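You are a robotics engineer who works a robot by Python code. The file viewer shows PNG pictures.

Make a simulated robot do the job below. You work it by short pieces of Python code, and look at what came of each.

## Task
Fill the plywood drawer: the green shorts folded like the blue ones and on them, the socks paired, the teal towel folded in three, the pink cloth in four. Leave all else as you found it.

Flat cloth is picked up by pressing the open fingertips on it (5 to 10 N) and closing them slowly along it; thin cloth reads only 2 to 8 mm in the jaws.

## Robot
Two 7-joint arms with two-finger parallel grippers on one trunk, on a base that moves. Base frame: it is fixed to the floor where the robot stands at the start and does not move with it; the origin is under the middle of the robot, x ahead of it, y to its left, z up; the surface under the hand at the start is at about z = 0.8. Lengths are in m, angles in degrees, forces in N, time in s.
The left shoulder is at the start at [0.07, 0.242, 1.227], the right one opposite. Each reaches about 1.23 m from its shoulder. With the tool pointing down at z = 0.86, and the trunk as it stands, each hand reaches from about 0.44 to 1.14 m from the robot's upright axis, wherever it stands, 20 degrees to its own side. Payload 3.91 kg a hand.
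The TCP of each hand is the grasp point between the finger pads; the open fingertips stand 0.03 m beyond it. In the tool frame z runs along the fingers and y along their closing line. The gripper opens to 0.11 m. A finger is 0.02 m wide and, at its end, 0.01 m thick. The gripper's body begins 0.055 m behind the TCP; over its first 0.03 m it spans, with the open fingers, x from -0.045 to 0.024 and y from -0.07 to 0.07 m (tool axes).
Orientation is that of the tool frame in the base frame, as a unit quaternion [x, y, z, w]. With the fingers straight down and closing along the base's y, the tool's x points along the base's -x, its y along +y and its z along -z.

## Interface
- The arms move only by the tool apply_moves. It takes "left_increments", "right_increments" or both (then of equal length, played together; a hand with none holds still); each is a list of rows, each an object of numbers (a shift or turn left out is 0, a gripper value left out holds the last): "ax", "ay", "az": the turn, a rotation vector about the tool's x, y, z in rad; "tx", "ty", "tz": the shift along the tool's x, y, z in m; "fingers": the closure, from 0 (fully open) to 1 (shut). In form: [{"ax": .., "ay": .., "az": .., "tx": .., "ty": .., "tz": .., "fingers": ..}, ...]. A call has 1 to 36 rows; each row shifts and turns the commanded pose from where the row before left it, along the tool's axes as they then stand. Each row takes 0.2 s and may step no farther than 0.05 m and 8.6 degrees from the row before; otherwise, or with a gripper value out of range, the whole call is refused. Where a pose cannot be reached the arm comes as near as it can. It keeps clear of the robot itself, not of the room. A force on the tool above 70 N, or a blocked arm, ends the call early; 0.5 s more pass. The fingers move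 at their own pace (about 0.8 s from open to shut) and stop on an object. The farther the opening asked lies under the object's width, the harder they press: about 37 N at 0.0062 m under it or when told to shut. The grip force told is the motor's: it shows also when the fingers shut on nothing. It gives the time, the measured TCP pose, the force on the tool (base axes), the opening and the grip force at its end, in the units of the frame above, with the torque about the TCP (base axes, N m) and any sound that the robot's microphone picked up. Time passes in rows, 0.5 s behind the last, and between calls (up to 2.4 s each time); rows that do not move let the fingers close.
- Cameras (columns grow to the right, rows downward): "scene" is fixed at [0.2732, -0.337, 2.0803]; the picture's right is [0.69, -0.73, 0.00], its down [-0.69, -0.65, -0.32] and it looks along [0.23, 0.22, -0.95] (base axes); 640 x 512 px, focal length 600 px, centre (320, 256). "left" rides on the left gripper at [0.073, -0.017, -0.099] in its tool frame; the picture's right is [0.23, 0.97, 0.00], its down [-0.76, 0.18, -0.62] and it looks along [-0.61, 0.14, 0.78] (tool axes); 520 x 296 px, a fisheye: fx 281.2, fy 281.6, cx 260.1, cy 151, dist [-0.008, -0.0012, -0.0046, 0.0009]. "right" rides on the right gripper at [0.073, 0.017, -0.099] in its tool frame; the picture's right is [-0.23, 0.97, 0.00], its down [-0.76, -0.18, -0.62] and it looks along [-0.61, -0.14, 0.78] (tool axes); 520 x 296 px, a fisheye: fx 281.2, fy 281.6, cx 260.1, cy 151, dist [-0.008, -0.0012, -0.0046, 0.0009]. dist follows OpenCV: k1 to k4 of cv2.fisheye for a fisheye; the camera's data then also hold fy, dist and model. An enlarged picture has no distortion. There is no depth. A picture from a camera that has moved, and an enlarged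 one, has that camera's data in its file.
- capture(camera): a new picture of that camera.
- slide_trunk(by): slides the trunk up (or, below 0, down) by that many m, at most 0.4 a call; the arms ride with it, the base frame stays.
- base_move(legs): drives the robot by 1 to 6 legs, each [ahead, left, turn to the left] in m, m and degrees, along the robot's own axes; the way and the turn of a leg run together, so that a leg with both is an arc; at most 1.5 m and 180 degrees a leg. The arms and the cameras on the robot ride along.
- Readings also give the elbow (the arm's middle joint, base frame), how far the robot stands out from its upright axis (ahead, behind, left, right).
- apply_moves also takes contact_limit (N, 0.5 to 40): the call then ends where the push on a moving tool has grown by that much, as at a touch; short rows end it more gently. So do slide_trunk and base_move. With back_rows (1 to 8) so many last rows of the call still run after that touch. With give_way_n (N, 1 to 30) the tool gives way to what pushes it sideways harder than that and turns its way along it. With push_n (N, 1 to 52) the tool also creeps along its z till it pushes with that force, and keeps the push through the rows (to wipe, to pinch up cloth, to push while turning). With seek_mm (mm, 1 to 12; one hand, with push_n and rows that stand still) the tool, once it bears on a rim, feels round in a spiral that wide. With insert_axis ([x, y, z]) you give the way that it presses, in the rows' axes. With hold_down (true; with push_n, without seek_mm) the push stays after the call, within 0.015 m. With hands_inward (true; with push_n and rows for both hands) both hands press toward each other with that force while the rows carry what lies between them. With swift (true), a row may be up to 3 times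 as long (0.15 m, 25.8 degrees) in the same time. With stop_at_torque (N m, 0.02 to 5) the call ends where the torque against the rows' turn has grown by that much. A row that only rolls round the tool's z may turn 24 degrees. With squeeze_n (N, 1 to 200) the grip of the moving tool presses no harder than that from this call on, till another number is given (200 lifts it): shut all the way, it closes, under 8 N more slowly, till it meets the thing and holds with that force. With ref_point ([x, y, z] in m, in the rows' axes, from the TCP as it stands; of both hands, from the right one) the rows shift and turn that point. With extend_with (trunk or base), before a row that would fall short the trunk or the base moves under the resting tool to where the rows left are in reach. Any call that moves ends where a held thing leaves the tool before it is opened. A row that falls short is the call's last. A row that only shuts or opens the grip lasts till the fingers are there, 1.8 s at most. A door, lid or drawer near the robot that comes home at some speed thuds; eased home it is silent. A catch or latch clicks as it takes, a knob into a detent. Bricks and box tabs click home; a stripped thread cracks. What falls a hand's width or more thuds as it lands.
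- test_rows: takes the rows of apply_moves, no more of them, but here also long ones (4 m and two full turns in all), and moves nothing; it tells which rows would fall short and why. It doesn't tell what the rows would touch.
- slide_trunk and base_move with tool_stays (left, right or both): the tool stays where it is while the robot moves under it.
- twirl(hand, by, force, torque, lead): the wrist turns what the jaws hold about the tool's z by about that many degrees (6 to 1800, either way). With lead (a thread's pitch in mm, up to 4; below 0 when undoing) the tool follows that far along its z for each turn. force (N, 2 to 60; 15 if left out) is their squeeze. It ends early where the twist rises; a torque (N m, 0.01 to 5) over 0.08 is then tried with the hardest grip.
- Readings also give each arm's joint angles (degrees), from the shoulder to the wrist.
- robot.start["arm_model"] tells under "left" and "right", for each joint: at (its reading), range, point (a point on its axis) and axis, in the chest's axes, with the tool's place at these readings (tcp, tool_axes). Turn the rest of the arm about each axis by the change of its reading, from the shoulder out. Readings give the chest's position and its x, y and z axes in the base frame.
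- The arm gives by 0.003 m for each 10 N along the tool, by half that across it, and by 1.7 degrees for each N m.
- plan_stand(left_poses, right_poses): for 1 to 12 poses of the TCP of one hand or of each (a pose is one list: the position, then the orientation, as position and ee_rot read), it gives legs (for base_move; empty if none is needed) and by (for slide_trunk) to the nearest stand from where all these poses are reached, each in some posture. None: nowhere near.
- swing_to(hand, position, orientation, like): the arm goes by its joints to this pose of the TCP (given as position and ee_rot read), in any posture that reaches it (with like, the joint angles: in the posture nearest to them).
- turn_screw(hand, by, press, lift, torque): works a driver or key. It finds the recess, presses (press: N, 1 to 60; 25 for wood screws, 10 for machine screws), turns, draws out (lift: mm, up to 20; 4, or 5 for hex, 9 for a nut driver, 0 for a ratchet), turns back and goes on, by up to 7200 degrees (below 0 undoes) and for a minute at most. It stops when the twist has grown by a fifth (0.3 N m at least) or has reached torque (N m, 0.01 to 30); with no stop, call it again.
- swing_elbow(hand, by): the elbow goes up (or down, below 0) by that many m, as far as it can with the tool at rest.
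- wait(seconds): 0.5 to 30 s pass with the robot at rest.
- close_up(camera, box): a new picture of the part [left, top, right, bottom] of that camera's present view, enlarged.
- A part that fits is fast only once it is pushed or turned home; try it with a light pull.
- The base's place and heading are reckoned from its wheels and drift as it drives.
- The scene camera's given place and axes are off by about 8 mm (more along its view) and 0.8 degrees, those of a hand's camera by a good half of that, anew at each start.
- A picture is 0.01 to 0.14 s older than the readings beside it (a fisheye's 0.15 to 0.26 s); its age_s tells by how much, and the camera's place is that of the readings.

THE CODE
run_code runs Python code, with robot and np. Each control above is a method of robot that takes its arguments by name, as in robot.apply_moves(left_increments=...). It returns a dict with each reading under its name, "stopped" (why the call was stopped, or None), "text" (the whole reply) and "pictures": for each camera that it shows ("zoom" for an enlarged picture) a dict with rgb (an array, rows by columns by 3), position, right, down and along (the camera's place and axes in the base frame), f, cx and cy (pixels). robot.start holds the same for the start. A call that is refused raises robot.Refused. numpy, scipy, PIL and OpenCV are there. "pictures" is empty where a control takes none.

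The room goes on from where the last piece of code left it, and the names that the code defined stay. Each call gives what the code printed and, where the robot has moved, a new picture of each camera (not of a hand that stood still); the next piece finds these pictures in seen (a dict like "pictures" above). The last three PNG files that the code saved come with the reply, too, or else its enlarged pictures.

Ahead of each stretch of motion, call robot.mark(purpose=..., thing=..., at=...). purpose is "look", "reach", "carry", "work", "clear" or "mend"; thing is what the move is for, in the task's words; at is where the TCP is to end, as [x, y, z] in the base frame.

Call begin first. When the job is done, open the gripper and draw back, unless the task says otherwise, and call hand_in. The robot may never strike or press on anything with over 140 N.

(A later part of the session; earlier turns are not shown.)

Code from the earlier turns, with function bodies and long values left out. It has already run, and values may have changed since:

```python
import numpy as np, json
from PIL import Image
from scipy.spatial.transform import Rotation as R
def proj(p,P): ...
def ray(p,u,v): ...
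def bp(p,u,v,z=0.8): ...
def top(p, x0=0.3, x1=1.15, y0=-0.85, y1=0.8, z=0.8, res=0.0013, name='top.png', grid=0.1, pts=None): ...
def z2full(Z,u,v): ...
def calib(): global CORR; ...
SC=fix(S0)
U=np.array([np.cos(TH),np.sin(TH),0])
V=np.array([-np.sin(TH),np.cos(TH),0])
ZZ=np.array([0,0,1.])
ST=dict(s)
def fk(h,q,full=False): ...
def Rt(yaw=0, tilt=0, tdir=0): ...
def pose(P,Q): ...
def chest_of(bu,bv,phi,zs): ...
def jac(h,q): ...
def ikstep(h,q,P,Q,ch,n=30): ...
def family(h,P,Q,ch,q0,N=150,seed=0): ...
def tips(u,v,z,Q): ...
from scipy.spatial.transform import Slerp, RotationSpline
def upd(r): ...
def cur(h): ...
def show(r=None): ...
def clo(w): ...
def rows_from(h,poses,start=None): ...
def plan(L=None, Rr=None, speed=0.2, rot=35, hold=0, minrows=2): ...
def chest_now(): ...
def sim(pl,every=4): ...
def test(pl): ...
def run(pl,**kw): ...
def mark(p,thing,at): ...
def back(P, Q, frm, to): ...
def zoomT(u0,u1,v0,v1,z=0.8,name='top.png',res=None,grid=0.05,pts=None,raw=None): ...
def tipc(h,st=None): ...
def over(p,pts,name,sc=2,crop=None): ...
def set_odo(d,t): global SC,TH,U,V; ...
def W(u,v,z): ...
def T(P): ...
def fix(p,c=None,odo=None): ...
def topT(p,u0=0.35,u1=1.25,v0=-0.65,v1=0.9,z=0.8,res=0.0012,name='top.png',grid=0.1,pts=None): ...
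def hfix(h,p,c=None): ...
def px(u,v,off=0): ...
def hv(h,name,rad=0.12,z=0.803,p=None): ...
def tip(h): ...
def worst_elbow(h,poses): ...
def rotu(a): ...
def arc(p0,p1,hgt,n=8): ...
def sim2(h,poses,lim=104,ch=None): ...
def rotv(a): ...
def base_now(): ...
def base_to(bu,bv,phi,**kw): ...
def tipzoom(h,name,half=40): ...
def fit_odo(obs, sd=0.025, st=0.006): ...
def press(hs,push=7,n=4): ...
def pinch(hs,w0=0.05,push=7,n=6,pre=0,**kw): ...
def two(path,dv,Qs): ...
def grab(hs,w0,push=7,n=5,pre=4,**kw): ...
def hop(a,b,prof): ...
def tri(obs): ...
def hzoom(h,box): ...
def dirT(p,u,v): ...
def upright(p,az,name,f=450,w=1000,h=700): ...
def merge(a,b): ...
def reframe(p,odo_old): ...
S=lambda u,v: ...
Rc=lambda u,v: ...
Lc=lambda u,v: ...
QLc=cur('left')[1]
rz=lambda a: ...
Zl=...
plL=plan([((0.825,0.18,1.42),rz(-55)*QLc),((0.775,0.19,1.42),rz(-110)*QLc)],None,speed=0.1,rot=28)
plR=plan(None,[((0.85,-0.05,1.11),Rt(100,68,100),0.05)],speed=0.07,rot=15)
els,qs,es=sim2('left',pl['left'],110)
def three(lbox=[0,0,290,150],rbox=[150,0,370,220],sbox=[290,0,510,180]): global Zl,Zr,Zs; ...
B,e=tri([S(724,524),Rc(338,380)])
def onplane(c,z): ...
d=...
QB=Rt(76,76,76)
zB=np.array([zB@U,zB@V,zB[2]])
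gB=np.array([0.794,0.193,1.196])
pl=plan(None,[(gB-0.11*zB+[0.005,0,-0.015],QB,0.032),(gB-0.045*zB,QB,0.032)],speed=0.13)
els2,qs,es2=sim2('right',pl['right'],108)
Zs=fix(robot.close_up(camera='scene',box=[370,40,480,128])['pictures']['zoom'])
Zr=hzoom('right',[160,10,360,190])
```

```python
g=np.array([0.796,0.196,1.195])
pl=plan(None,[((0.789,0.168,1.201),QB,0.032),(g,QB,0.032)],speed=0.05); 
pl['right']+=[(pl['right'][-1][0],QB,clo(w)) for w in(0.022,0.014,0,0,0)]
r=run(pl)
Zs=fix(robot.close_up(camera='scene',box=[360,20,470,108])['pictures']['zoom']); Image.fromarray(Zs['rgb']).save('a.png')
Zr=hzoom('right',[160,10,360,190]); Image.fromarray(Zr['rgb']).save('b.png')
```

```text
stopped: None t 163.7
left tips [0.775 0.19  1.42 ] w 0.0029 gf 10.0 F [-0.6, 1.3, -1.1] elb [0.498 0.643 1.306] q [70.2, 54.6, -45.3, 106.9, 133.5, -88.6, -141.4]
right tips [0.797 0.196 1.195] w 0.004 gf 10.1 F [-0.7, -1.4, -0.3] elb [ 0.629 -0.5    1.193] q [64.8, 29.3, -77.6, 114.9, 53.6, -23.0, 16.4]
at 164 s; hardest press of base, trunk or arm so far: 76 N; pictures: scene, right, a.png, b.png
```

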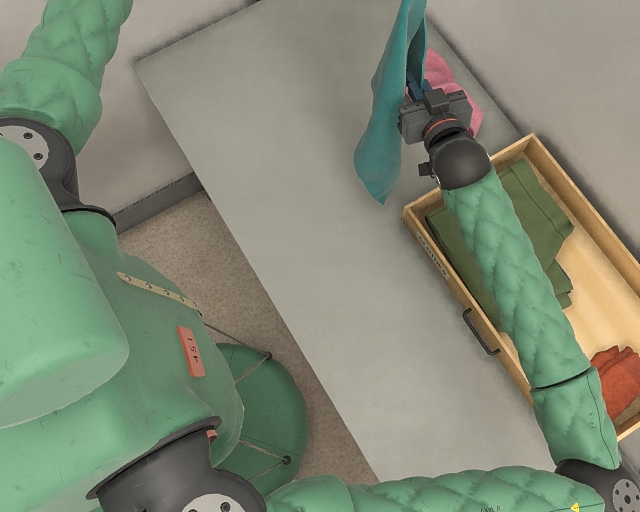

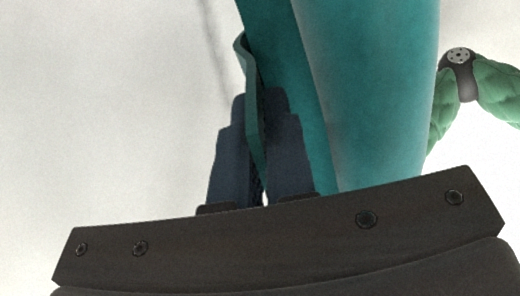

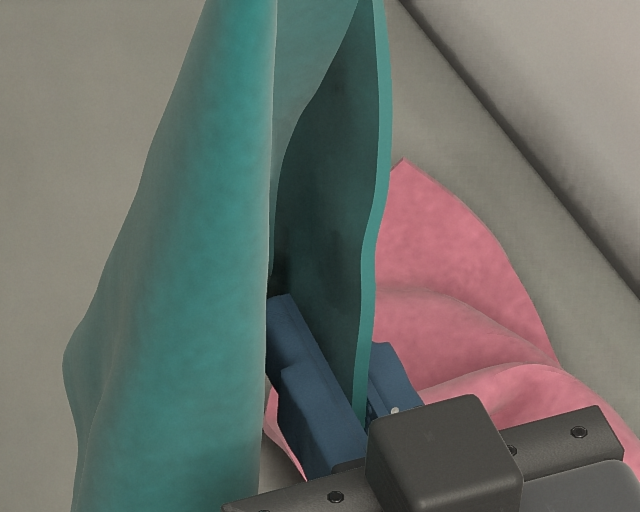

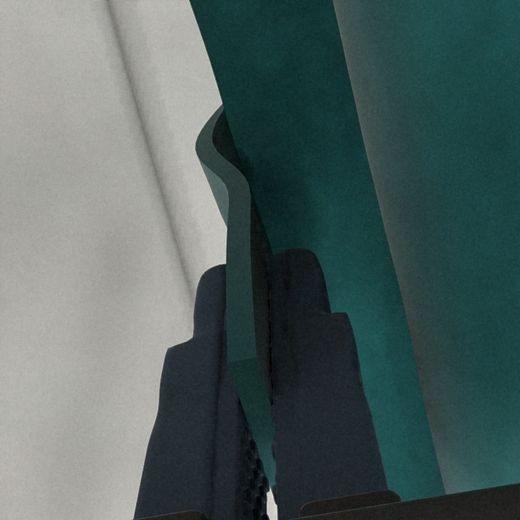

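```python
tl=tip('left');tr=tip('right'); QL1=cur('left')[1];QR1=cur('right')[1]
def slerp(a,b,f): return Slerp([0,1],R.concatenate([a,b]))(f)
def spread(psi,d=0.214,end=(0.82,0.39,1.36)):
    QLe=Rt(psi,38,-65); QRe=Rt(90,38,10); Lw=[];Rw=[]
    v0=(tr-tl)/np.linalg.norm(tr-tl)
    for f in np.linspace(0,1,6)[1:]:
        a=f*np.pi/2; vv=np.cos(a)*v0+np.sin(a)*np.array([0,-1,0])+np.array([0.35*np.sin(2*a),0,0]); vv/=np.linalg.norm(vv)
        pL=tl+(np.array(end)-tl)*f; Lw.append((pL,slerp(QL1,QLe,f))); Rw.append((pL+vv*(0.226+(d-0.226)*min(1,f*2)),slerp(QR1,QRe,f)))
    return plan(Lw,Rw,speed=0.09,rot=20)
for psi in(-215,-230,-240):
    pl=spread(psi); els,qs,es=sim2('left',pl['left'],108); print(psi,els[:,1].max(),es.max(),qs[-1],els[-1])
els,qs,es=sim2('right',pl['right'],108); print(els[::4],qs[-1],es.max())
```

```text
-215 0.7084984314332655 0.05735474162387688 [  43.534   48.288   -3.513  108.477   91.136 -108.    -172.   ] [0.452 0.621 1.156]
-230 0.6871302344403828 0.319080376097954 [  43.518   48.041   -3.304  108.458   91.015 -108.    -172.   ] [0.453 0.62  1.155]
-240 0.679125669357669 0.49359032298440864 [  43.517   47.897   -3.189  108.429   90.981 -108.    -172.   ] [0.453 0.619 1.155]
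[[ 0.637 -0.499  1.21 ]
 [ 0.662 -0.501  1.291]
 [ 0.681 -0.481  1.365]
 [ 0.693 -0.446  1.44 ]
 [ 0.696 -0.394  1.519]] [108.893  12.804 -93.512 108.265  69.586 -82.715   8.85 ] 2.3855611534220508e-06
at 164 s; hardest press of base, trunk or arm so far: 76 N; pictures: none, as the robot has not moved
```

```python
def layplan(psi,tl_,td,ang,d=0.214,far=(0.86,0.33)):
    ax=np.array([np.cos(np.radians(ang)),np.sin(np.radians(ang)),0]); lf=np.array([-ax[1],ax[0],0]); c=np.array([*far,0])
    QLe=Rt(psi,tl_,td); QRe=Rt(90+ang,38,ang); Lw=[];Rw=[]; end=c+lf*d/2-0.02*ax+[0,0,1.35]
    v0=(tr-tl)/np.linalg.norm(tr-tl)
    for f in np.linspace(0,1,6)[1:]:
        a=f*np.pi/2; vv=np.cos(a)*v0-np.sin(a)*lf+0.25*np.sin(2*a)*ax; vv/=np.linalg.norm(vv)
        pL=tl+(end-tl)*f; Lw.append((pL,slerp(QL1,QLe,f))); Rw.append((pL+vv*(0.226+(d-0.226)*min(1,f*2)),slerp(QR1,QRe,f)))
    L2=[];R2=[]
    for s_,z in[(0.01,1.29),(-0.15,1.13),(-0.36,0.93),(-0.17,0.82)]:
        L2.append((c+lf*d/2+s_*ax+[0,0,z],QLe)); R2.append((c-lf*d/2+s_*ax+[0,0,z],QRe))
    return Lw,Rw,L2,R2
for psi,tl_,td,ang in[(-215,45,-100,25),(-225,45,-110,25),(-225,50,-120,25),(-215,50,-110,15),(-235,55,-125,25)]:
    Lw,Rw,L2,R2=layplan(psi,tl_,td,ang); pl=plan(Lw+L2,Rw+R2,speed=0.2,rot=40)
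    els,qs,es=sim2('left',pl['left'],110); e2,q2,es2=sim2('right',pl['right'],110)
    print(psi,tl_,td,ang,'L elb',els[:,1].max().round(3),'err',es.max().round(3),'q7',qs[:,6].min().round(),'q5',qs[:,4].max().round(),'R err',es2.max().round(3),q2[:,1].min().round())
```

```text
-215 45 -100 25 L elb 0.701 err 0.544 q7 -172.0 q5 133.0 R err 0.0 6.0
-225 45 -110 25 L elb 0.685 err 0.66 q7 -172.0 q5 133.0 R err 0.0 6.0
-225 50 -120 25 L elb 0.676 err 0.621 q7 -172.0 q5 134.0 R err 0.0 6.0
-215 50 -110 15 L elb 0.688 err 0.561 q7 -172.0 q5 133.0 R err 0.0 -0.0
-235 55 -125 25 L elb 0.666 err 0.773 q7 -172.0 q5 137.0 R err 0.0 6.0
at 164 s; hardest press of base, trunk or arm so far: 76 N; pictures: none, as the robot has not moved
```

```python
for psi,tl_,td,ang in[(-185,35,-60,20),(-175,35,-40,20),(-175,35,-90,20),(-165,30,-60,20),(-185,40,-20,20),(-190,45,0,20)]:
    Lw,Rw,L2,R2=layplan(psi,tl_,td,ang); pl=plan(Lw+L2,Rw+R2,speed=0.2,rot=40)
    els,qs,es=sim2('left',pl['left'],110)
    print(psi,tl_,td,ang,'L elb',els[:,1].max().round(3),'err',es.max().round(3),'q7',qs[::5,6].round(),'q6',qs[:,5].min().round())
```

```text
-185 35 -60 20 L elb 0.759 err 0.0 q7 [-143. -148. -153. -157. -151. -128. -148.] q6 -89.0
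-175 35 -40 20 L elb 0.759 err 0.041 q7 [-142. -143. -140. -140. -124.  -91. -104.] q6 -89.0
-175 35 -90 20 L elb 0.759 err 0.0 q7 [-142. -141. -142. -148. -149. -145. -157.] q6 -94.0
-165 30 -60 20 L elb 0.759 err 0.0 q7 [-142. -137. -131. -134. -126. -106. -122.] q6 -89.0
-185 40 -20 20 L elb 0.759 err 0.115 q7 [-143. -146. -145. -139. -113.  -86.  -91.] q6 -89.0
-190 45 0 20 L elb 0.759 err 0.171 q7 [-143. -147. -144. -133. -109.  -93.  -94.] q6 -89.0
at 164 s; hardest press of base, trunk or arm so far: 76 N; pictures: none, as the robot has not moved
```

```python
Lw,Rw,L2,R2=layplan(-190,33,-55,18,far=(0.865,0.30)); pl=plan(Lw+L2,Rw+R2,speed=0.2,rot=40)
els,qs,es=sim2('left',pl['left'],110)
for k in range(0,len(els),3): print(T(pl['left'][k][0]),els[k],qs[k].round(),es[k].round(3))
c,C=chest_now(); ch=(c-0.06*V,C)
els,qs,es=sim2('left',pl['left'],110,ch); print(els[:,1].max(),es.max(),qs[:,6].min())
els,qs,es=sim2('right',pl['right'],110,ch); print(els[::3],es.max())
```

```text
[0.785 0.221 1.435] [0.498 0.646 1.304] [  70.   55.  -46.  106.  132.  -89. -143.] 0.0
[0.79  0.276 1.419] [0.456 0.677 1.317] [  70.   60.  -46.  107.  124.  -89. -146.] 0.0
[0.796 0.332 1.401] [0.411 0.703 1.33 ] [  69.   66.  -46.  109.  115.  -87. -149.] 0.0
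[0.801 0.39  1.384] [0.362 0.725 1.342] [  67.   72.  -46.  111.  106.  -83. -153.] 0.0
[0.832 0.418 1.313] [0.349 0.728 1.329] [  62.   73.  -48.  109.  100.  -76. -157.] 0.0
[0.772 0.399 1.23 ] [0.289 0.745 1.339] [  54.   80.  -51.  119.   98.  -65. -156.] 0.0
[0.677 0.368 1.152] [0.225 0.757 1.373] [  46.   88.  -56.  130.   91.  -51. -152.] 0.0
[0.579 0.336 1.07 ] [0.191 0.759 1.398] [  38.   93.  -64.  140.   75.  -39. -142.] 0.0
[0.494 0.309 0.991] [0.19  0.759 1.388] [  30.   93.  -74.  144.   48.  -31. -126.] 0.0
[0.494 0.308 0.924] [0.209 0.756 1.344] [  27.   88.  -77.  139.   39.  -29. -123.] 0.0
[0.594 0.341 0.867] [0.251 0.744 1.288] [  32.   80.  -77.  124.   57.  -28. -140.] 0.0
0.699197123768596 7.981921422969708e-05 -165.7036245121715
[[ 0.66  -0.499  1.201]
 [ 0.699 -0.483  1.331]
 [ 0.712 -0.44   1.436]
 [ 0.702 -0.378  1.542]
 [ 0.705 -0.329  1.542]
 [ 0.712 -0.343  1.511]
 [ 0.718 -0.35   1.477]
 [ 0.724 -0.335  1.421]
 [ 0.723 -0.306  1.35 ]
 [ 0.717 -0.297  1.305]
 [ 0.715 -0.296  1.293]] 1.2678145431756769e-05
at 164 s; hardest press of base, trunk or arm so far: 76 N; pictures: none, as the robot has not moved
```

```python
mark('work','teal towel',(0.83,0.40,1.375))
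r=base_to(0.11,-0.09,0.3)
tl=tip('left');tr=tip('right'); QL1=cur('left')[1];QR1=cur('right')[1]
Lw,Rw,L2,R2=layplan(-188,33,-55,18,d=0.208,far=(0.87,0.30)); pl=plan(Lw,Rw,speed=0.1,rot=20)
els,qs,es=sim2('left',pl['left'],110); print(els[:,1].max(),es.max(),qs[-1])
dd=[np.linalg.norm((a[0]+a[1].apply([0,0,.03]))-(b[0]+b[1].apply([0,0,.03]))) for a,b in zip(pl['left'],pl['right'])]; print(np.round(dd,3))
if els[:,1].max()<0.705 and test(pl):
    r=run(pl); r=upd(robot.wait(seconds=1.5))
    three(lbox=[60,0,420,200],rbox=[100,0,460,200],sbox=[280,0,500,180])
```

```text
stopped: None t 165.5
left tips [0.774 0.121 1.422] w 0.0029 gf 9.6 F [-0.4, 0.9, -1.6] elb [0.499 0.58  1.307] q [70.4, 54.5, -45.4, 107.0, 133.2, -88.6, -141.2]
right tips [0.796 0.128 1.196] w 0.004 gf 10.1 F [-0.7, -1.1, -0.6] elb [ 0.627 -0.564  1.193] q [64.8, 29.5, -77.6, 114.9, 53.6, -22.9, 16.4]
base (np.float64(0.10988552623172285), np.float64(-0.09484666360239469), np.float64(0.5110256168179799))
0.6728990558922816 2.1435238717594236e-07 [  64.667   76.973  -45.002  106.887  105.332  -81.259 -158.94 ]
[0.226 0.224 0.221 0.219 0.218 0.217 0.215 0.213 0.211 0.21  0.209 0.209 0.207 0.207 0.207 0.208 0.208 0.208 0.208 0.208 0.208]
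21 rows: every row is in reach
stopped: None t 170.9
left tips [0.819 0.399 1.348] w 0.0029 gf 10.1 F [-1.1, -0.7, 0.0] elb [0.311 0.677 1.358] q [64.6, 77.6, -44.3, 108.3, 105.7, -81.3, -158.3]
right tips [0.883 0.201 1.349] w 0.004 gf 9.7 F [0.2, 0.8, -0.9] elb [ 0.687 -0.344  1.583] q [111.0, 5.6, -98.0, 95.8, 72.2, -71.7, -11.1]
at 176 s; hardest press of base, trunk or arm so far: 76 N; pictures: scene, right, left, a.png, b.png, c.png
```

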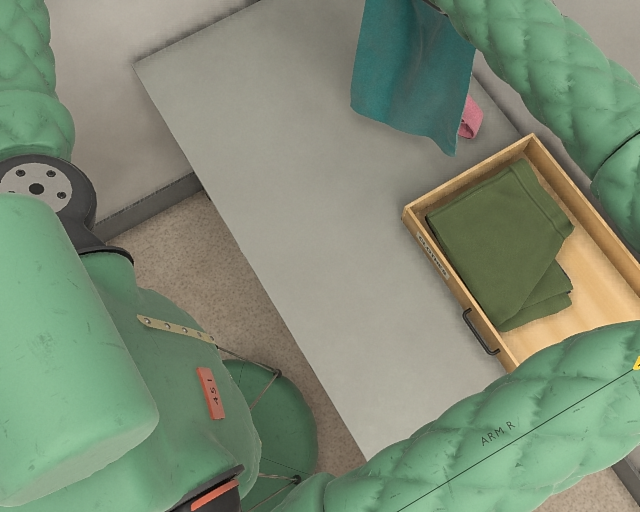

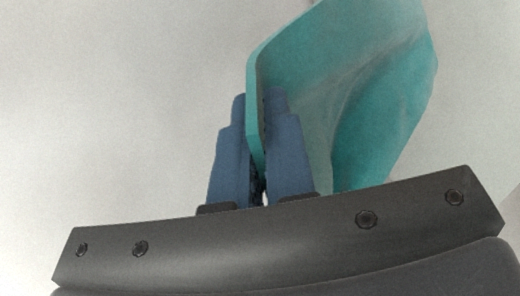

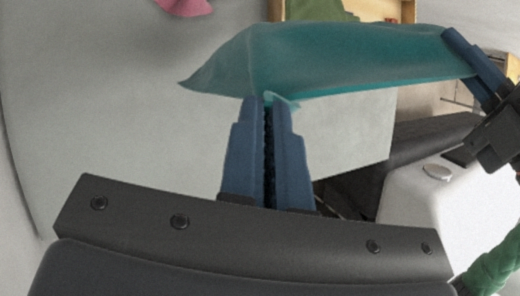

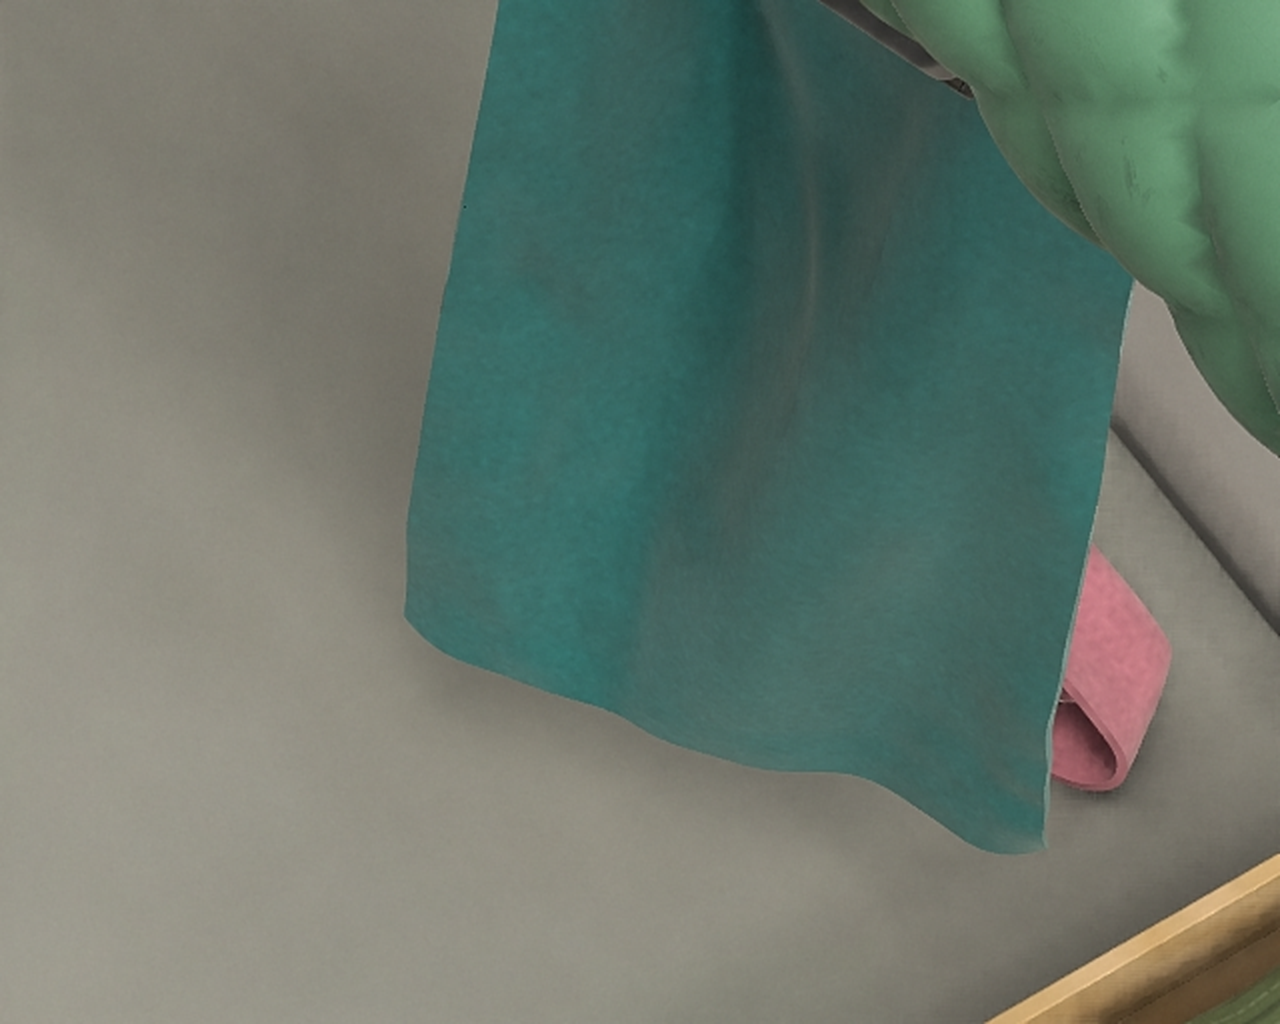

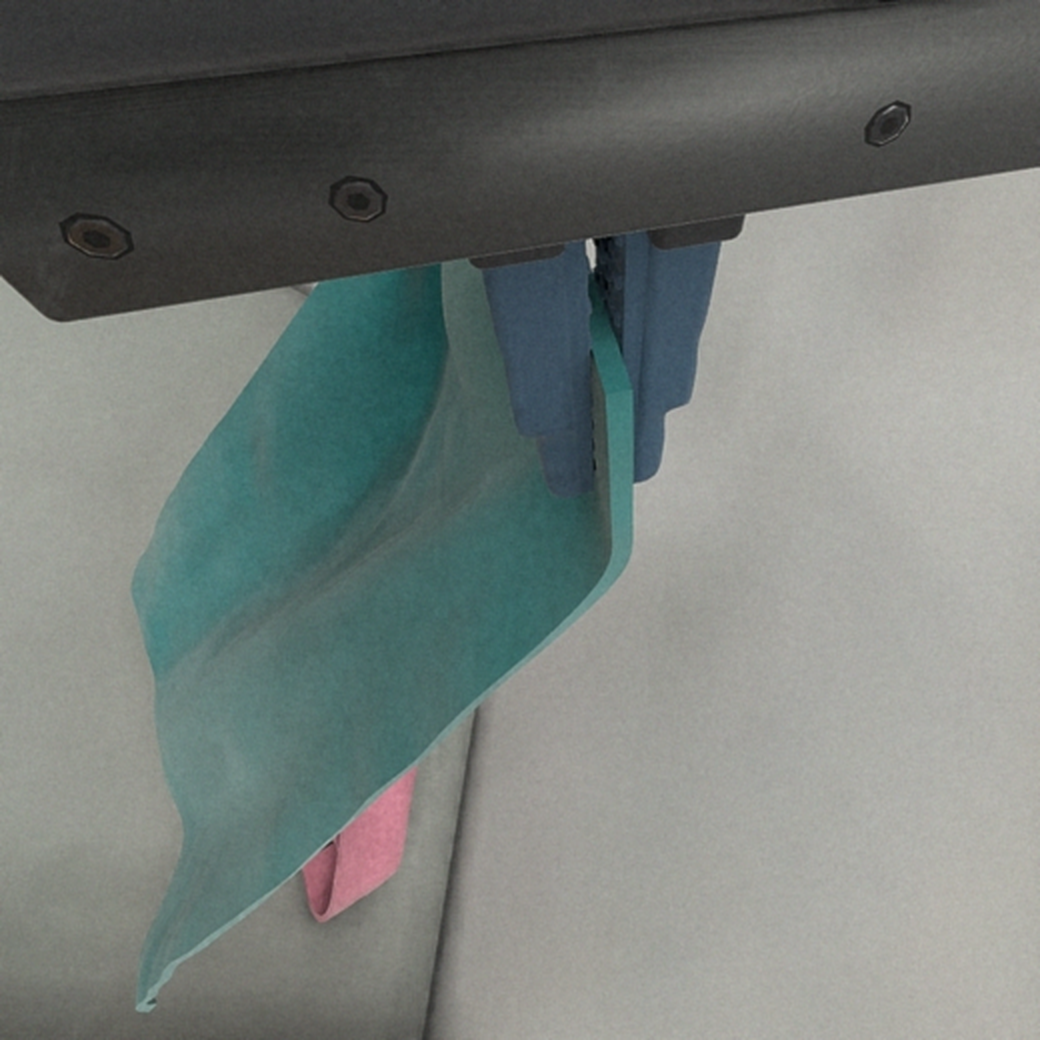

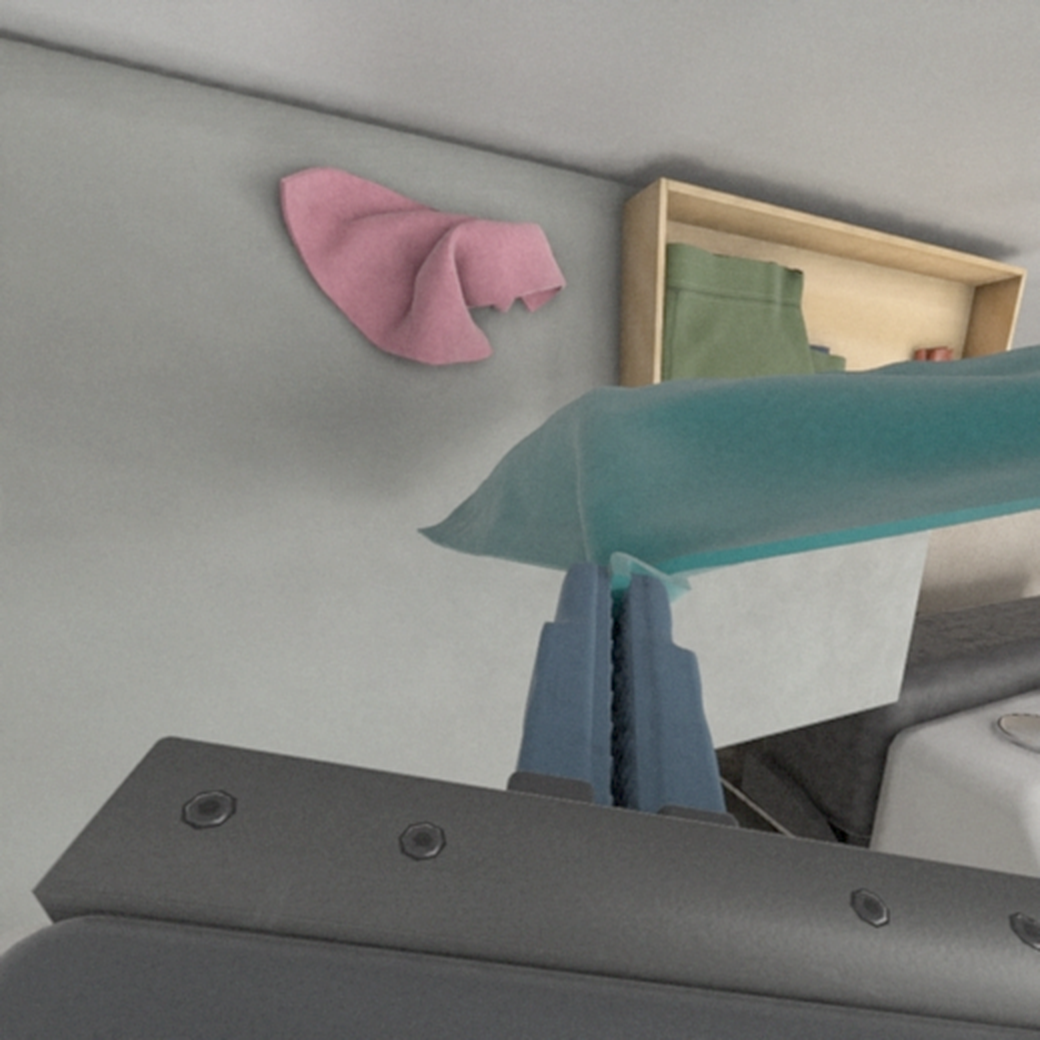

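```python
Dp,e1=tri([S(405,612),Lc(418,531)]); D2,e2=tri([S(405,612),Rc(133,585)]); Cp,e3=tri([S(1046,848),Rc(150,1006)])
print(Dp,e1,D2,e2,Cp,e3,np.linalg.norm(Cp-D2),np.linalg.norm(D2-tip('left')),np.linalg.norm(Cp-tip('right')))
```

```text
[0.784 0.349 0.89 ] [0.0049, 0.0049] [0.785 0.346 0.879] [0.011, 0.011] [0.906 0.117 0.948] [0.0034, 0.0034] 0.26763703025522173 0.4731476591660655 0.4104686292376386
at 176 s; hardest press of base, trunk or arm so far: 76 N; pictures: none, as the robot has not moved
```

```python
Zd=fix(robot.close_up(camera='scene',box=[480,110,580,190])['pictures']['zoom']); Image.fromarray(Zd['rgb']).save('a.png')
LM={}
LM['drBL']=T(bp(SC,533.3,133.3,0.876)); LM['drFL']=T(bp(SC,403.5,207,0.876)); LM['tabFR']=np.array([0.412,-0.53,0.8]); LM['pinkL']=T(bp(SC,300+376/2.91,140/2.91,0.81))
print(LM)
for nm,uv in dict(drBL=(665,179),tabFR=(897,701),pinkL=(283,180)).items(): print(nm,T(bp(Zl,uv[0]/2,uv[1]/2,LM[nm][2])))
print(T(bp(Zl,1026/2,271/2,0.876)))
print(T(bp(Zr,(1040-322)/2,(1040-921)/2,0.83)),T(bp(Zs,1112/2,790/2,0.83)))
x,y,_=ST['robot x, y, heading']
Ze=fix(robot.close_up(camera='scene',box=[540,120,640,200])['pictures']['zoom']); P,Q=cur('right'); over(Zs,[P+Q.apply([0,0,-0.19])],'b.png',1)
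```

```text
{'drBL': array([1.106, 0.087, 0.876]), 'drFL': array([0.756, 0.088, 0.876]), 'tabFR': array([ 0.412, -0.53 ,  0.8  ]), 'pinkL': array([1.071, 0.433, 0.81 ])}
drBL [1.106 0.077 0.876]
tabFR [ 0.414 -0.554  0.8  ]
pinkL [1.067 0.412 0.81 ]
[ 1.108 -0.543  0.876]
[1.015 0.169 0.83 ] [1.006 0.161 0.83 ]
at 176 s; hardest press of base, trunk or arm so far: 76 N; pictures: a.png, b.png
```

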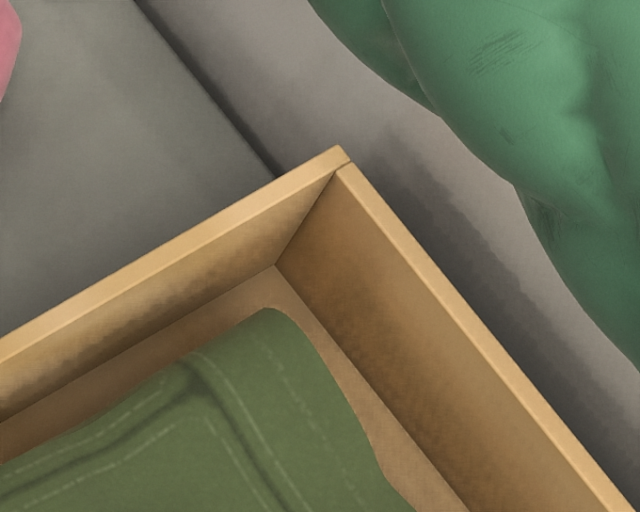

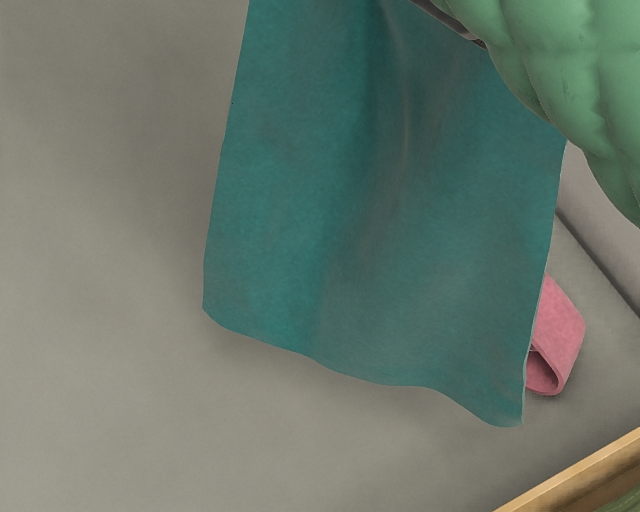

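```python
ang=18; ax=np.array([np.cos(np.radians(ang)),np.sin(np.radians(ang)),0]); lf=np.array([-ax[1],ax[0],0]); c0=np.array([0.87,0.30,0])
QLe=Rt(-188,33,-55); QRe=Rt(90+ang,38,ang); d=0.212
path=[(0.02,1.285),(-0.02,1.25),(-0.17,1.115),(-0.335,0.955)]
Lw=[(c0+lf*d/2+s_*ax+[0,0,z],QLe) for s_,z in path]
Rw=[(c0-lf*d/2+s_*ax+[0,0,z-0.022],Rt(90+ang,t,ang)) for (s_,z),t in zip(path,(36,34,25,12))]
pl=plan(Lw,Rw,speed=0.13)
els,qs,es=sim2('left',pl['left'],110); print(els[:,1].max(),es.max(),qs[:,6].min(),qs[-1])
mark('work','teal towel',Lw[-1][0]+[0,0,0.025])
if els[:,1].max()<0.705 and test(pl): r=run(pl)
Z=zoomT(0.4,1.0,0.0,0.6,z=0.803,name='a.png',raw='b.png',pts=[tip('left'),tip('right')])
```

```text
0.7016758157943975 1.1899405517211611e-05 -162.43203867987788 [  31.027   96.574  -74.633  138.384   62.358  -25.47  -139.633]
24 rows: every row is in reach
stopped: None t 182.3
left tips [0.521 0.297 0.954] w 0.0029 gf 9.2 F [-0.8, -1.1, -0.4] elb [0.163 0.694 1.425] q [31.6, 97.2, -75.5, 139.0, 60.8, -24.7, -138.3]
right tips [0.585 0.093 0.933] w 0.004 gf 9.0 F [-0.1, 1.7, -0.9] elb [ 0.72  -0.349  1.348] q [87.1, 5.7, -116.9, 119.6, 60.0, -70.9, 14.8]
at 182 s; hardest press of base, trunk or arm so far: 76 N; pictures: scene, right, left, b.png, a.png
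```

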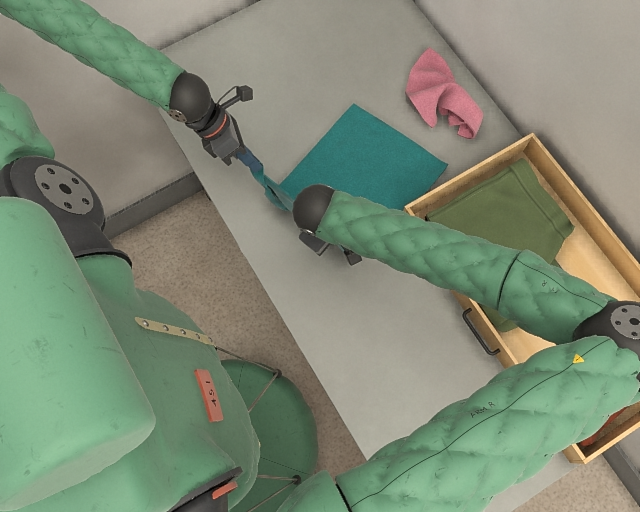

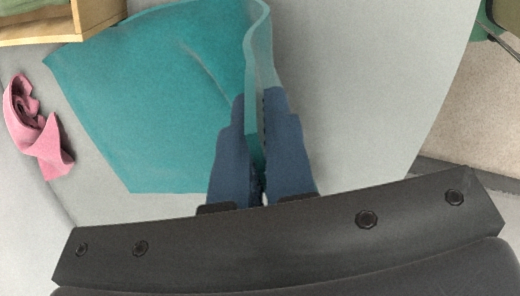

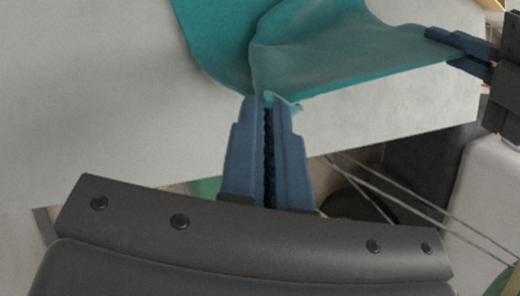

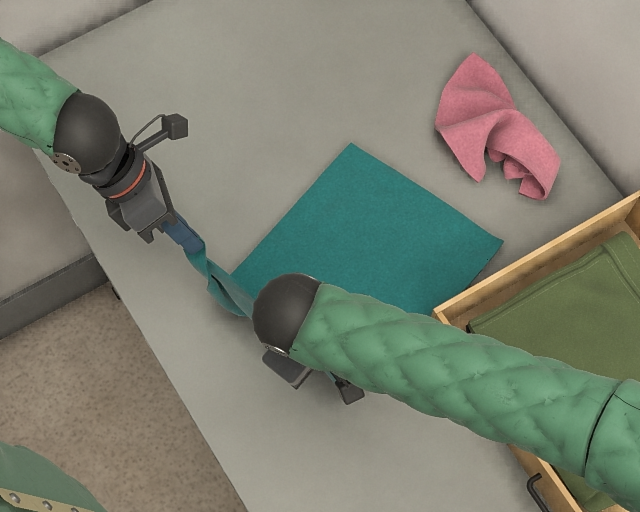

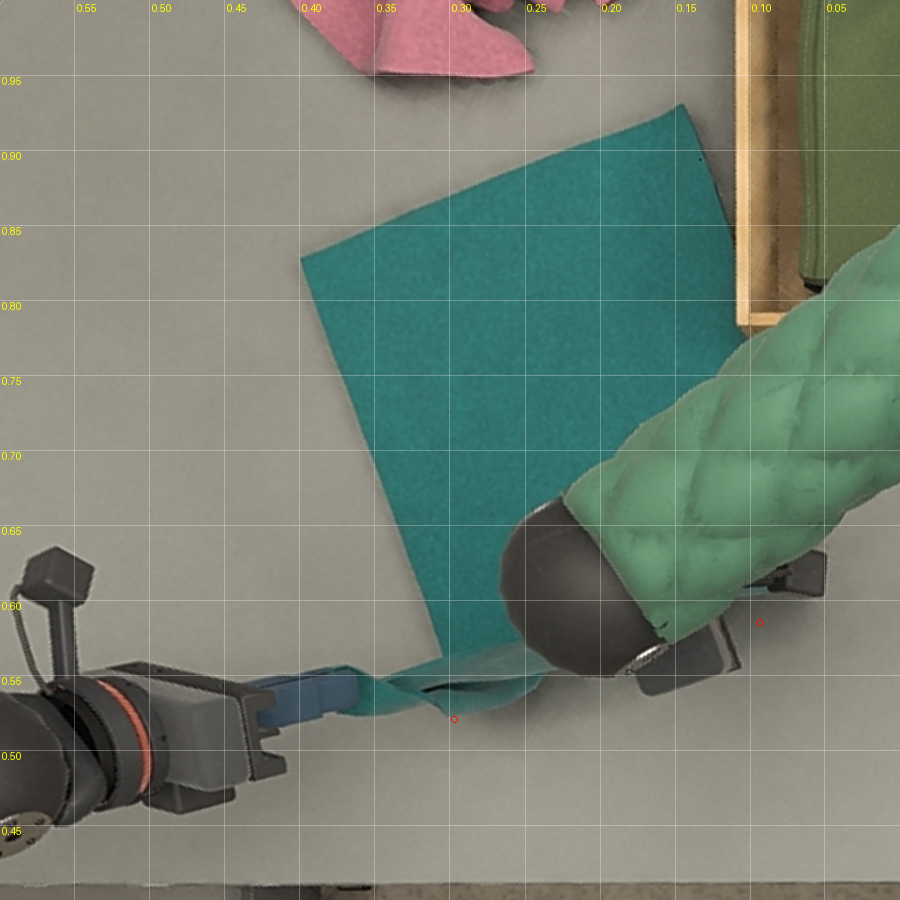

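```python
ang=19.5; ax=np.array([np.cos(np.radians(ang)),np.sin(np.radians(ang)),0]); lf=np.array([-ax[1],ax[0],0])
Dc=np.array([0.828,0.399,0]);Cc=np.array([0.931,0.145,0])
def lean(Q,dirv,a):
    dw=dirv[0]*U+dirv[1]*V; return R.from_rotvec(np.cross(-ZZ,dw)*np.radians(a))*Q
eL=Dc-0.192*ax-0.037*lf+[0,0,0.825]; eR=Cc-0.207*ax+0.022*lf+[0,0,0.816]
def quarter(p0,p1,n=4,k=0.9):
    out=[]
    for i in range(1,n+1):
        a=np.pi/2*i/n; f=i/n; sh=k*np.sin(a)+(1-k)*f; sv=k*(1-np.cos(a))+(1-k)*f
        out.append((np.r_[p0[:2]+(p1[:2]-p0[:2])*sh,p0[2]+(p1[2]-p0[2])*sv],f))
    return out
QRf=lean(lean(Rt(90+ang),-ax,25),-lf,10); QR1=cur('right')[1]
Lw=[(p,QLe) for p,f in quarter(tip('left'),eL)]; Rw=[(p,slerp(QR1,QRf,f)) for p,f in quarter(tip('right'),eR)]
pl=plan(Lw,Rw,speed=0.09,rot=25)
els,qs,es=sim2('left',pl['left'],110); print(els[:,1].max(),es.max(),qs[:,6].min())
els,qs,es=sim2('right',pl['right'],110); print(es.max(),qs[-1])
mark('work','teal towel',eL+[0,0,0.025])
if test(pl): r=run(pl)
Z=zoomT(0.4,1.0,0.0,0.6,z=0.805,name='a.png',raw='b.png',pts=[tip('left'),tip('right')])
```

```text
0.7012024728573303 9.938796529027111e-05 -151.49427792949058
5.774134878138854e-06 [  76.383   -2.48  -116.173   73.018  100.812  -83.028  -31.951]
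13 rows: every row is in reach
stopped: None t 185.5
left tips [0.66  0.3   0.825] w 0.0031 gf 9.3 F [-0.5, -0.1, 0.1] elb [0.259 0.675 1.273] q [30.9, 77.8, -71.7, 117.5, 68.4, -29.2, -149.8]
right tips [0.727 0.096 0.815] w 0.004 gf 9.3 F [-0.6, 1.4, 0.2] elb [ 0.7   -0.279  1.251] q [76.3, -1.6, -115.2, 75.3, 99.5, -83.2, -30.1]
at 186 s; hardest press of base, trunk or arm so far: 76 N; pictures: scene, right, left, b.png, a.png
```

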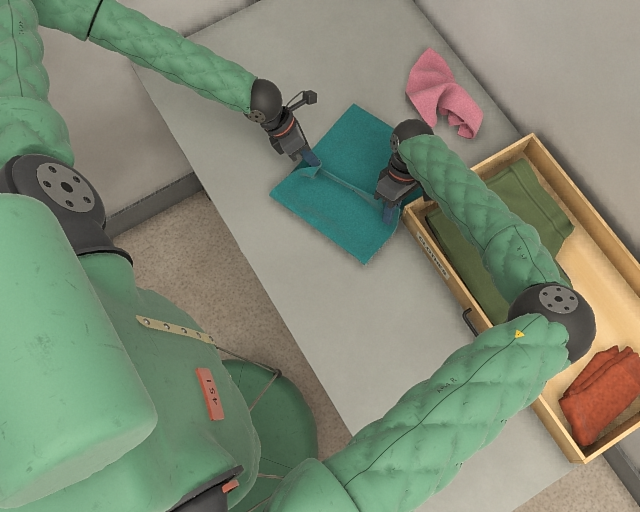

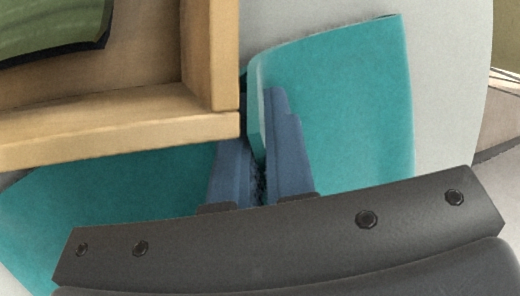

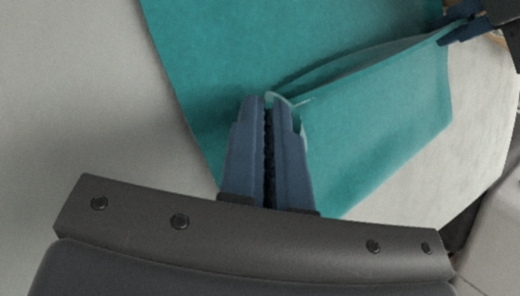

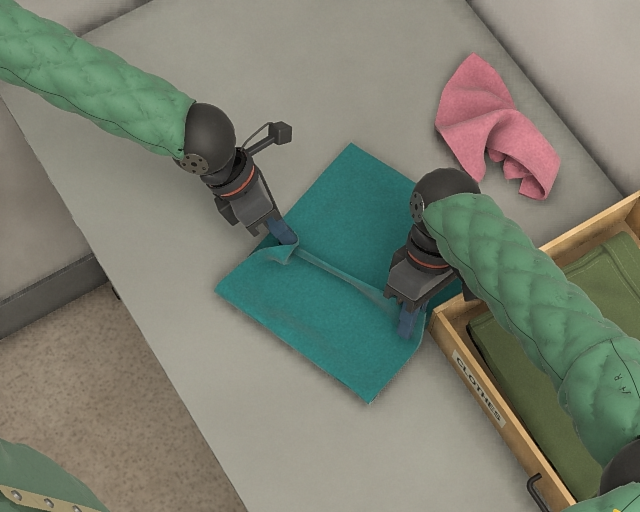

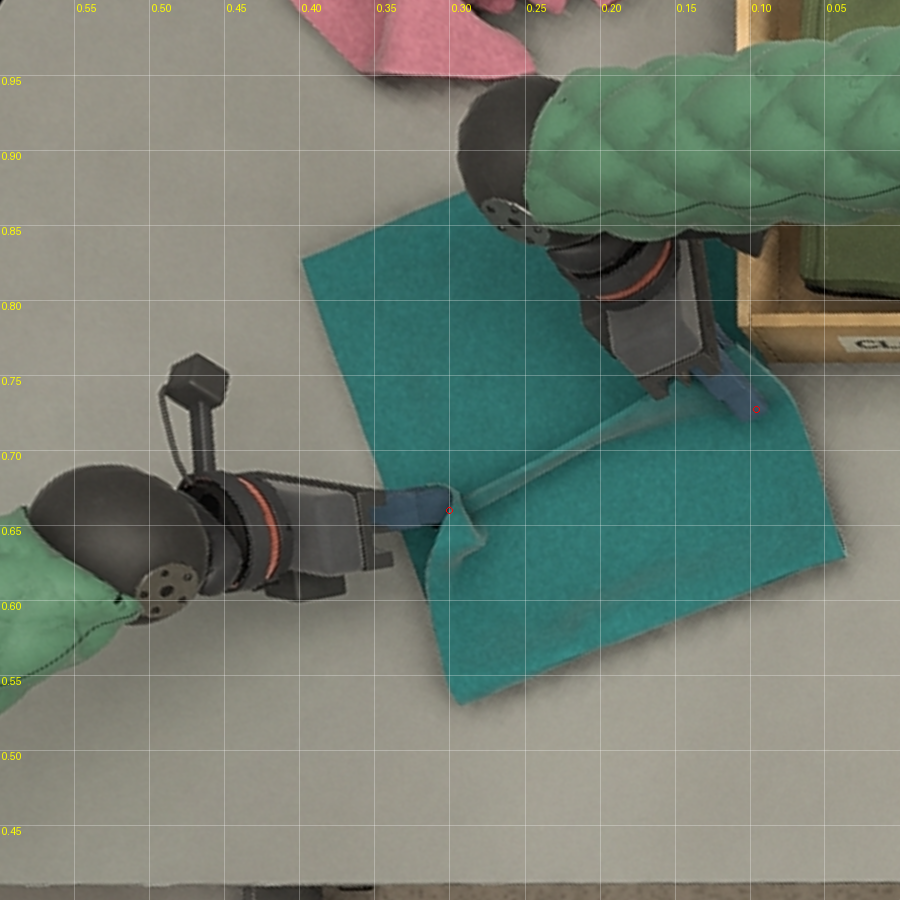

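```python
mark('clear','teal towel',(0.74,0.34,0.91))
tl=tip('left');tr=tip('right')
pl=plan([(tl+0.004*lf,QLe,0.025),(tl+0.012*lf+0.008*ax+[0,0,0.003],QLe,0.04),(tl+0.03*lf+0.02*ax+[0,0,0.02],QLe,0.04),(tl+0.03*lf+0.05*ax+[0,0,0.06],Rt(-150,15,-55),0.04)],
        [(tr+[0,0,0.002],QRf,0.022),(tr+0.003*ax+[0,0,0.006],QRf,0.03),(tr+0.02*ax+0.008*lf+[0,0,0.035],QRf,0.04),(tr+0.08*ax+0.015*lf+[0,0,0.075],lean(Rt(90+ang),-ax,10),0.04)],speed=0.06,rot=35)
if test(pl): r=run(pl)
Z=zoomT(0.45,1.0,0.0,0.5,z=0.805,name='a.png',raw='b.png',pts=[tip('left'),tip('right')])
```

```text
12 rows: every row is in reach
stopped: None t 188.4
left tips [0.696 0.344 0.885] w 0.04 gf 0.1 F [-0.1, -0.2, 0.0] elb [0.285 0.672 1.283] q [40.7, 76.7, -69.3, 117.3, 70.8, -56.1, -109.7]
right tips [0.798 0.137 0.89 ] w 0.0396 gf 0.1 F [-0.4, 0.1, 0.0] elb [ 0.714 -0.304  1.305] q [82.0, 1.2, -110.9, 79.3, 94.0, -72.9, -31.5]
at 188 s; hardest press of base, trunk or arm so far: 76 N; pictures: scene, right, left, b.png, a.png
```

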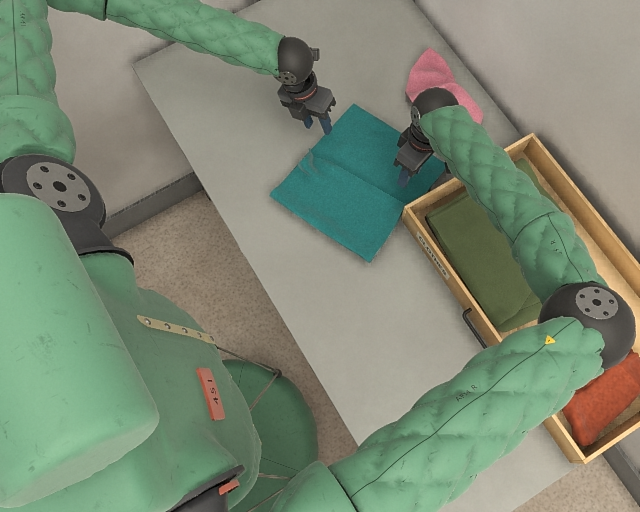

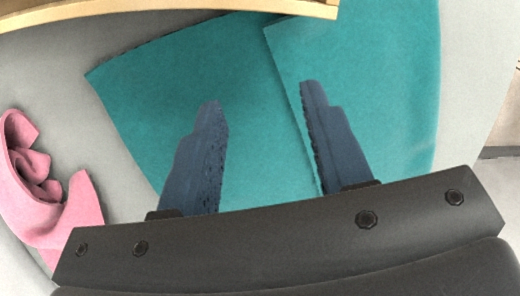

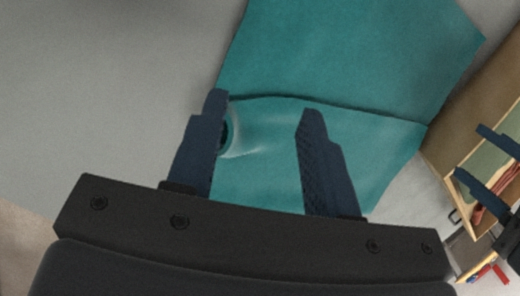

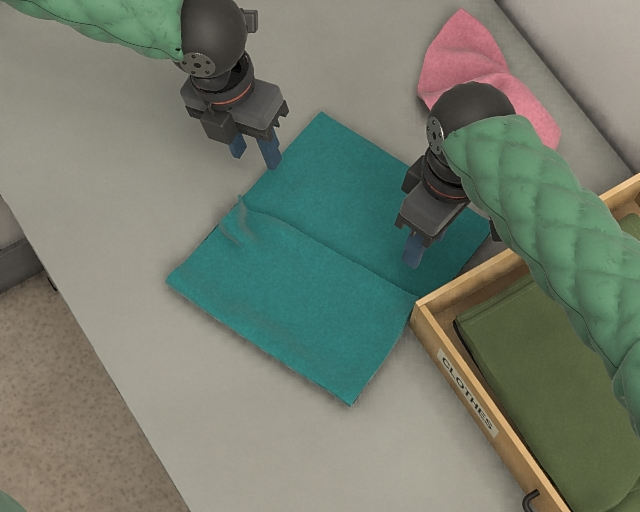

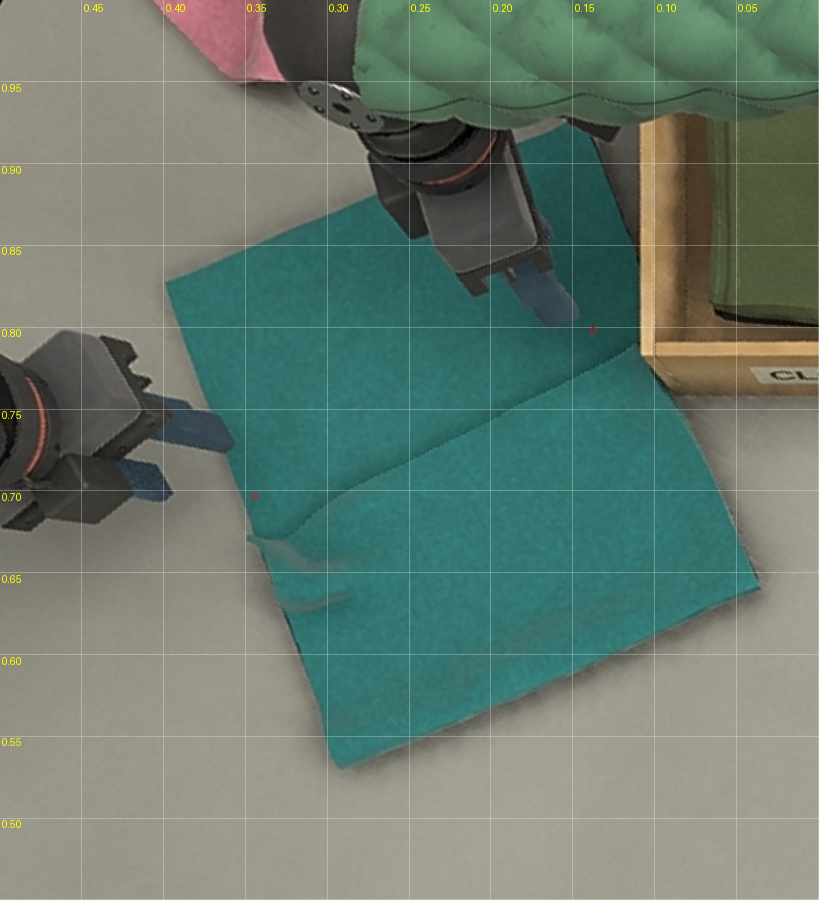

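```python
QL2=Rt(-90+ang);QR2=Rt(90+ang)
gL=Dc-0.028*ax-0.024*lf; gR=Cc-0.029*ax+0.025*lf
mark('reach','teal towel',gL+[0,0,0.835])
pl=plan([(gL-0.02*ax+[0,0,0.86],Rt(-85),0.042),(gL+[0,0,0.828],QL2,0.042)],[(gR-0.02*ax+[0,0,0.865],QR2,0.042),(gR+[0,0,0.828],QR2,0.042)],speed=0.13,rot=40)
els,qs,es=sim2('left',pl['left'],110); print(els[:,1].max())
if els[:,1].max()<0.705 and test(pl): r=run(pl)
hv('left','a.png',z=0.804);hv('right','b.png',z=0.804); ZL=tipzoom('left','c.png')
```

```text
0.6736612284511039
12 rows: every row is in reach
stopped: None t 191.3
left tips [0.809 0.367 0.828] w 0.043 gf 0.1 F [0.3, 0.0, 0.8] elb [0.384 0.609 1.188] q [42.5, 60.6, -64.2, 98.2, 65.4, -76.3, -36.2]
right tips [0.895 0.159 0.828] w 0.0427 gf 0.0 F [-0.4, -0.1, 0.1] elb [ 0.701 -0.264  1.264] q [77.5, -3.1, -111.8, 64.3, 87.3, -65.4, -38.8]
left [[341.0, 205.0], [383.0, 235.0], [358.0, 187.0], [400.0, 217.0], [268.0, 283.0], [310.0, 313.0], [251.0, 301.0], [293.0, 331.0]]
at 191 s; hardest press of base, trunk or arm so far: 76 N; pictures: scene, right, left, a.png, b.png, c.png
```

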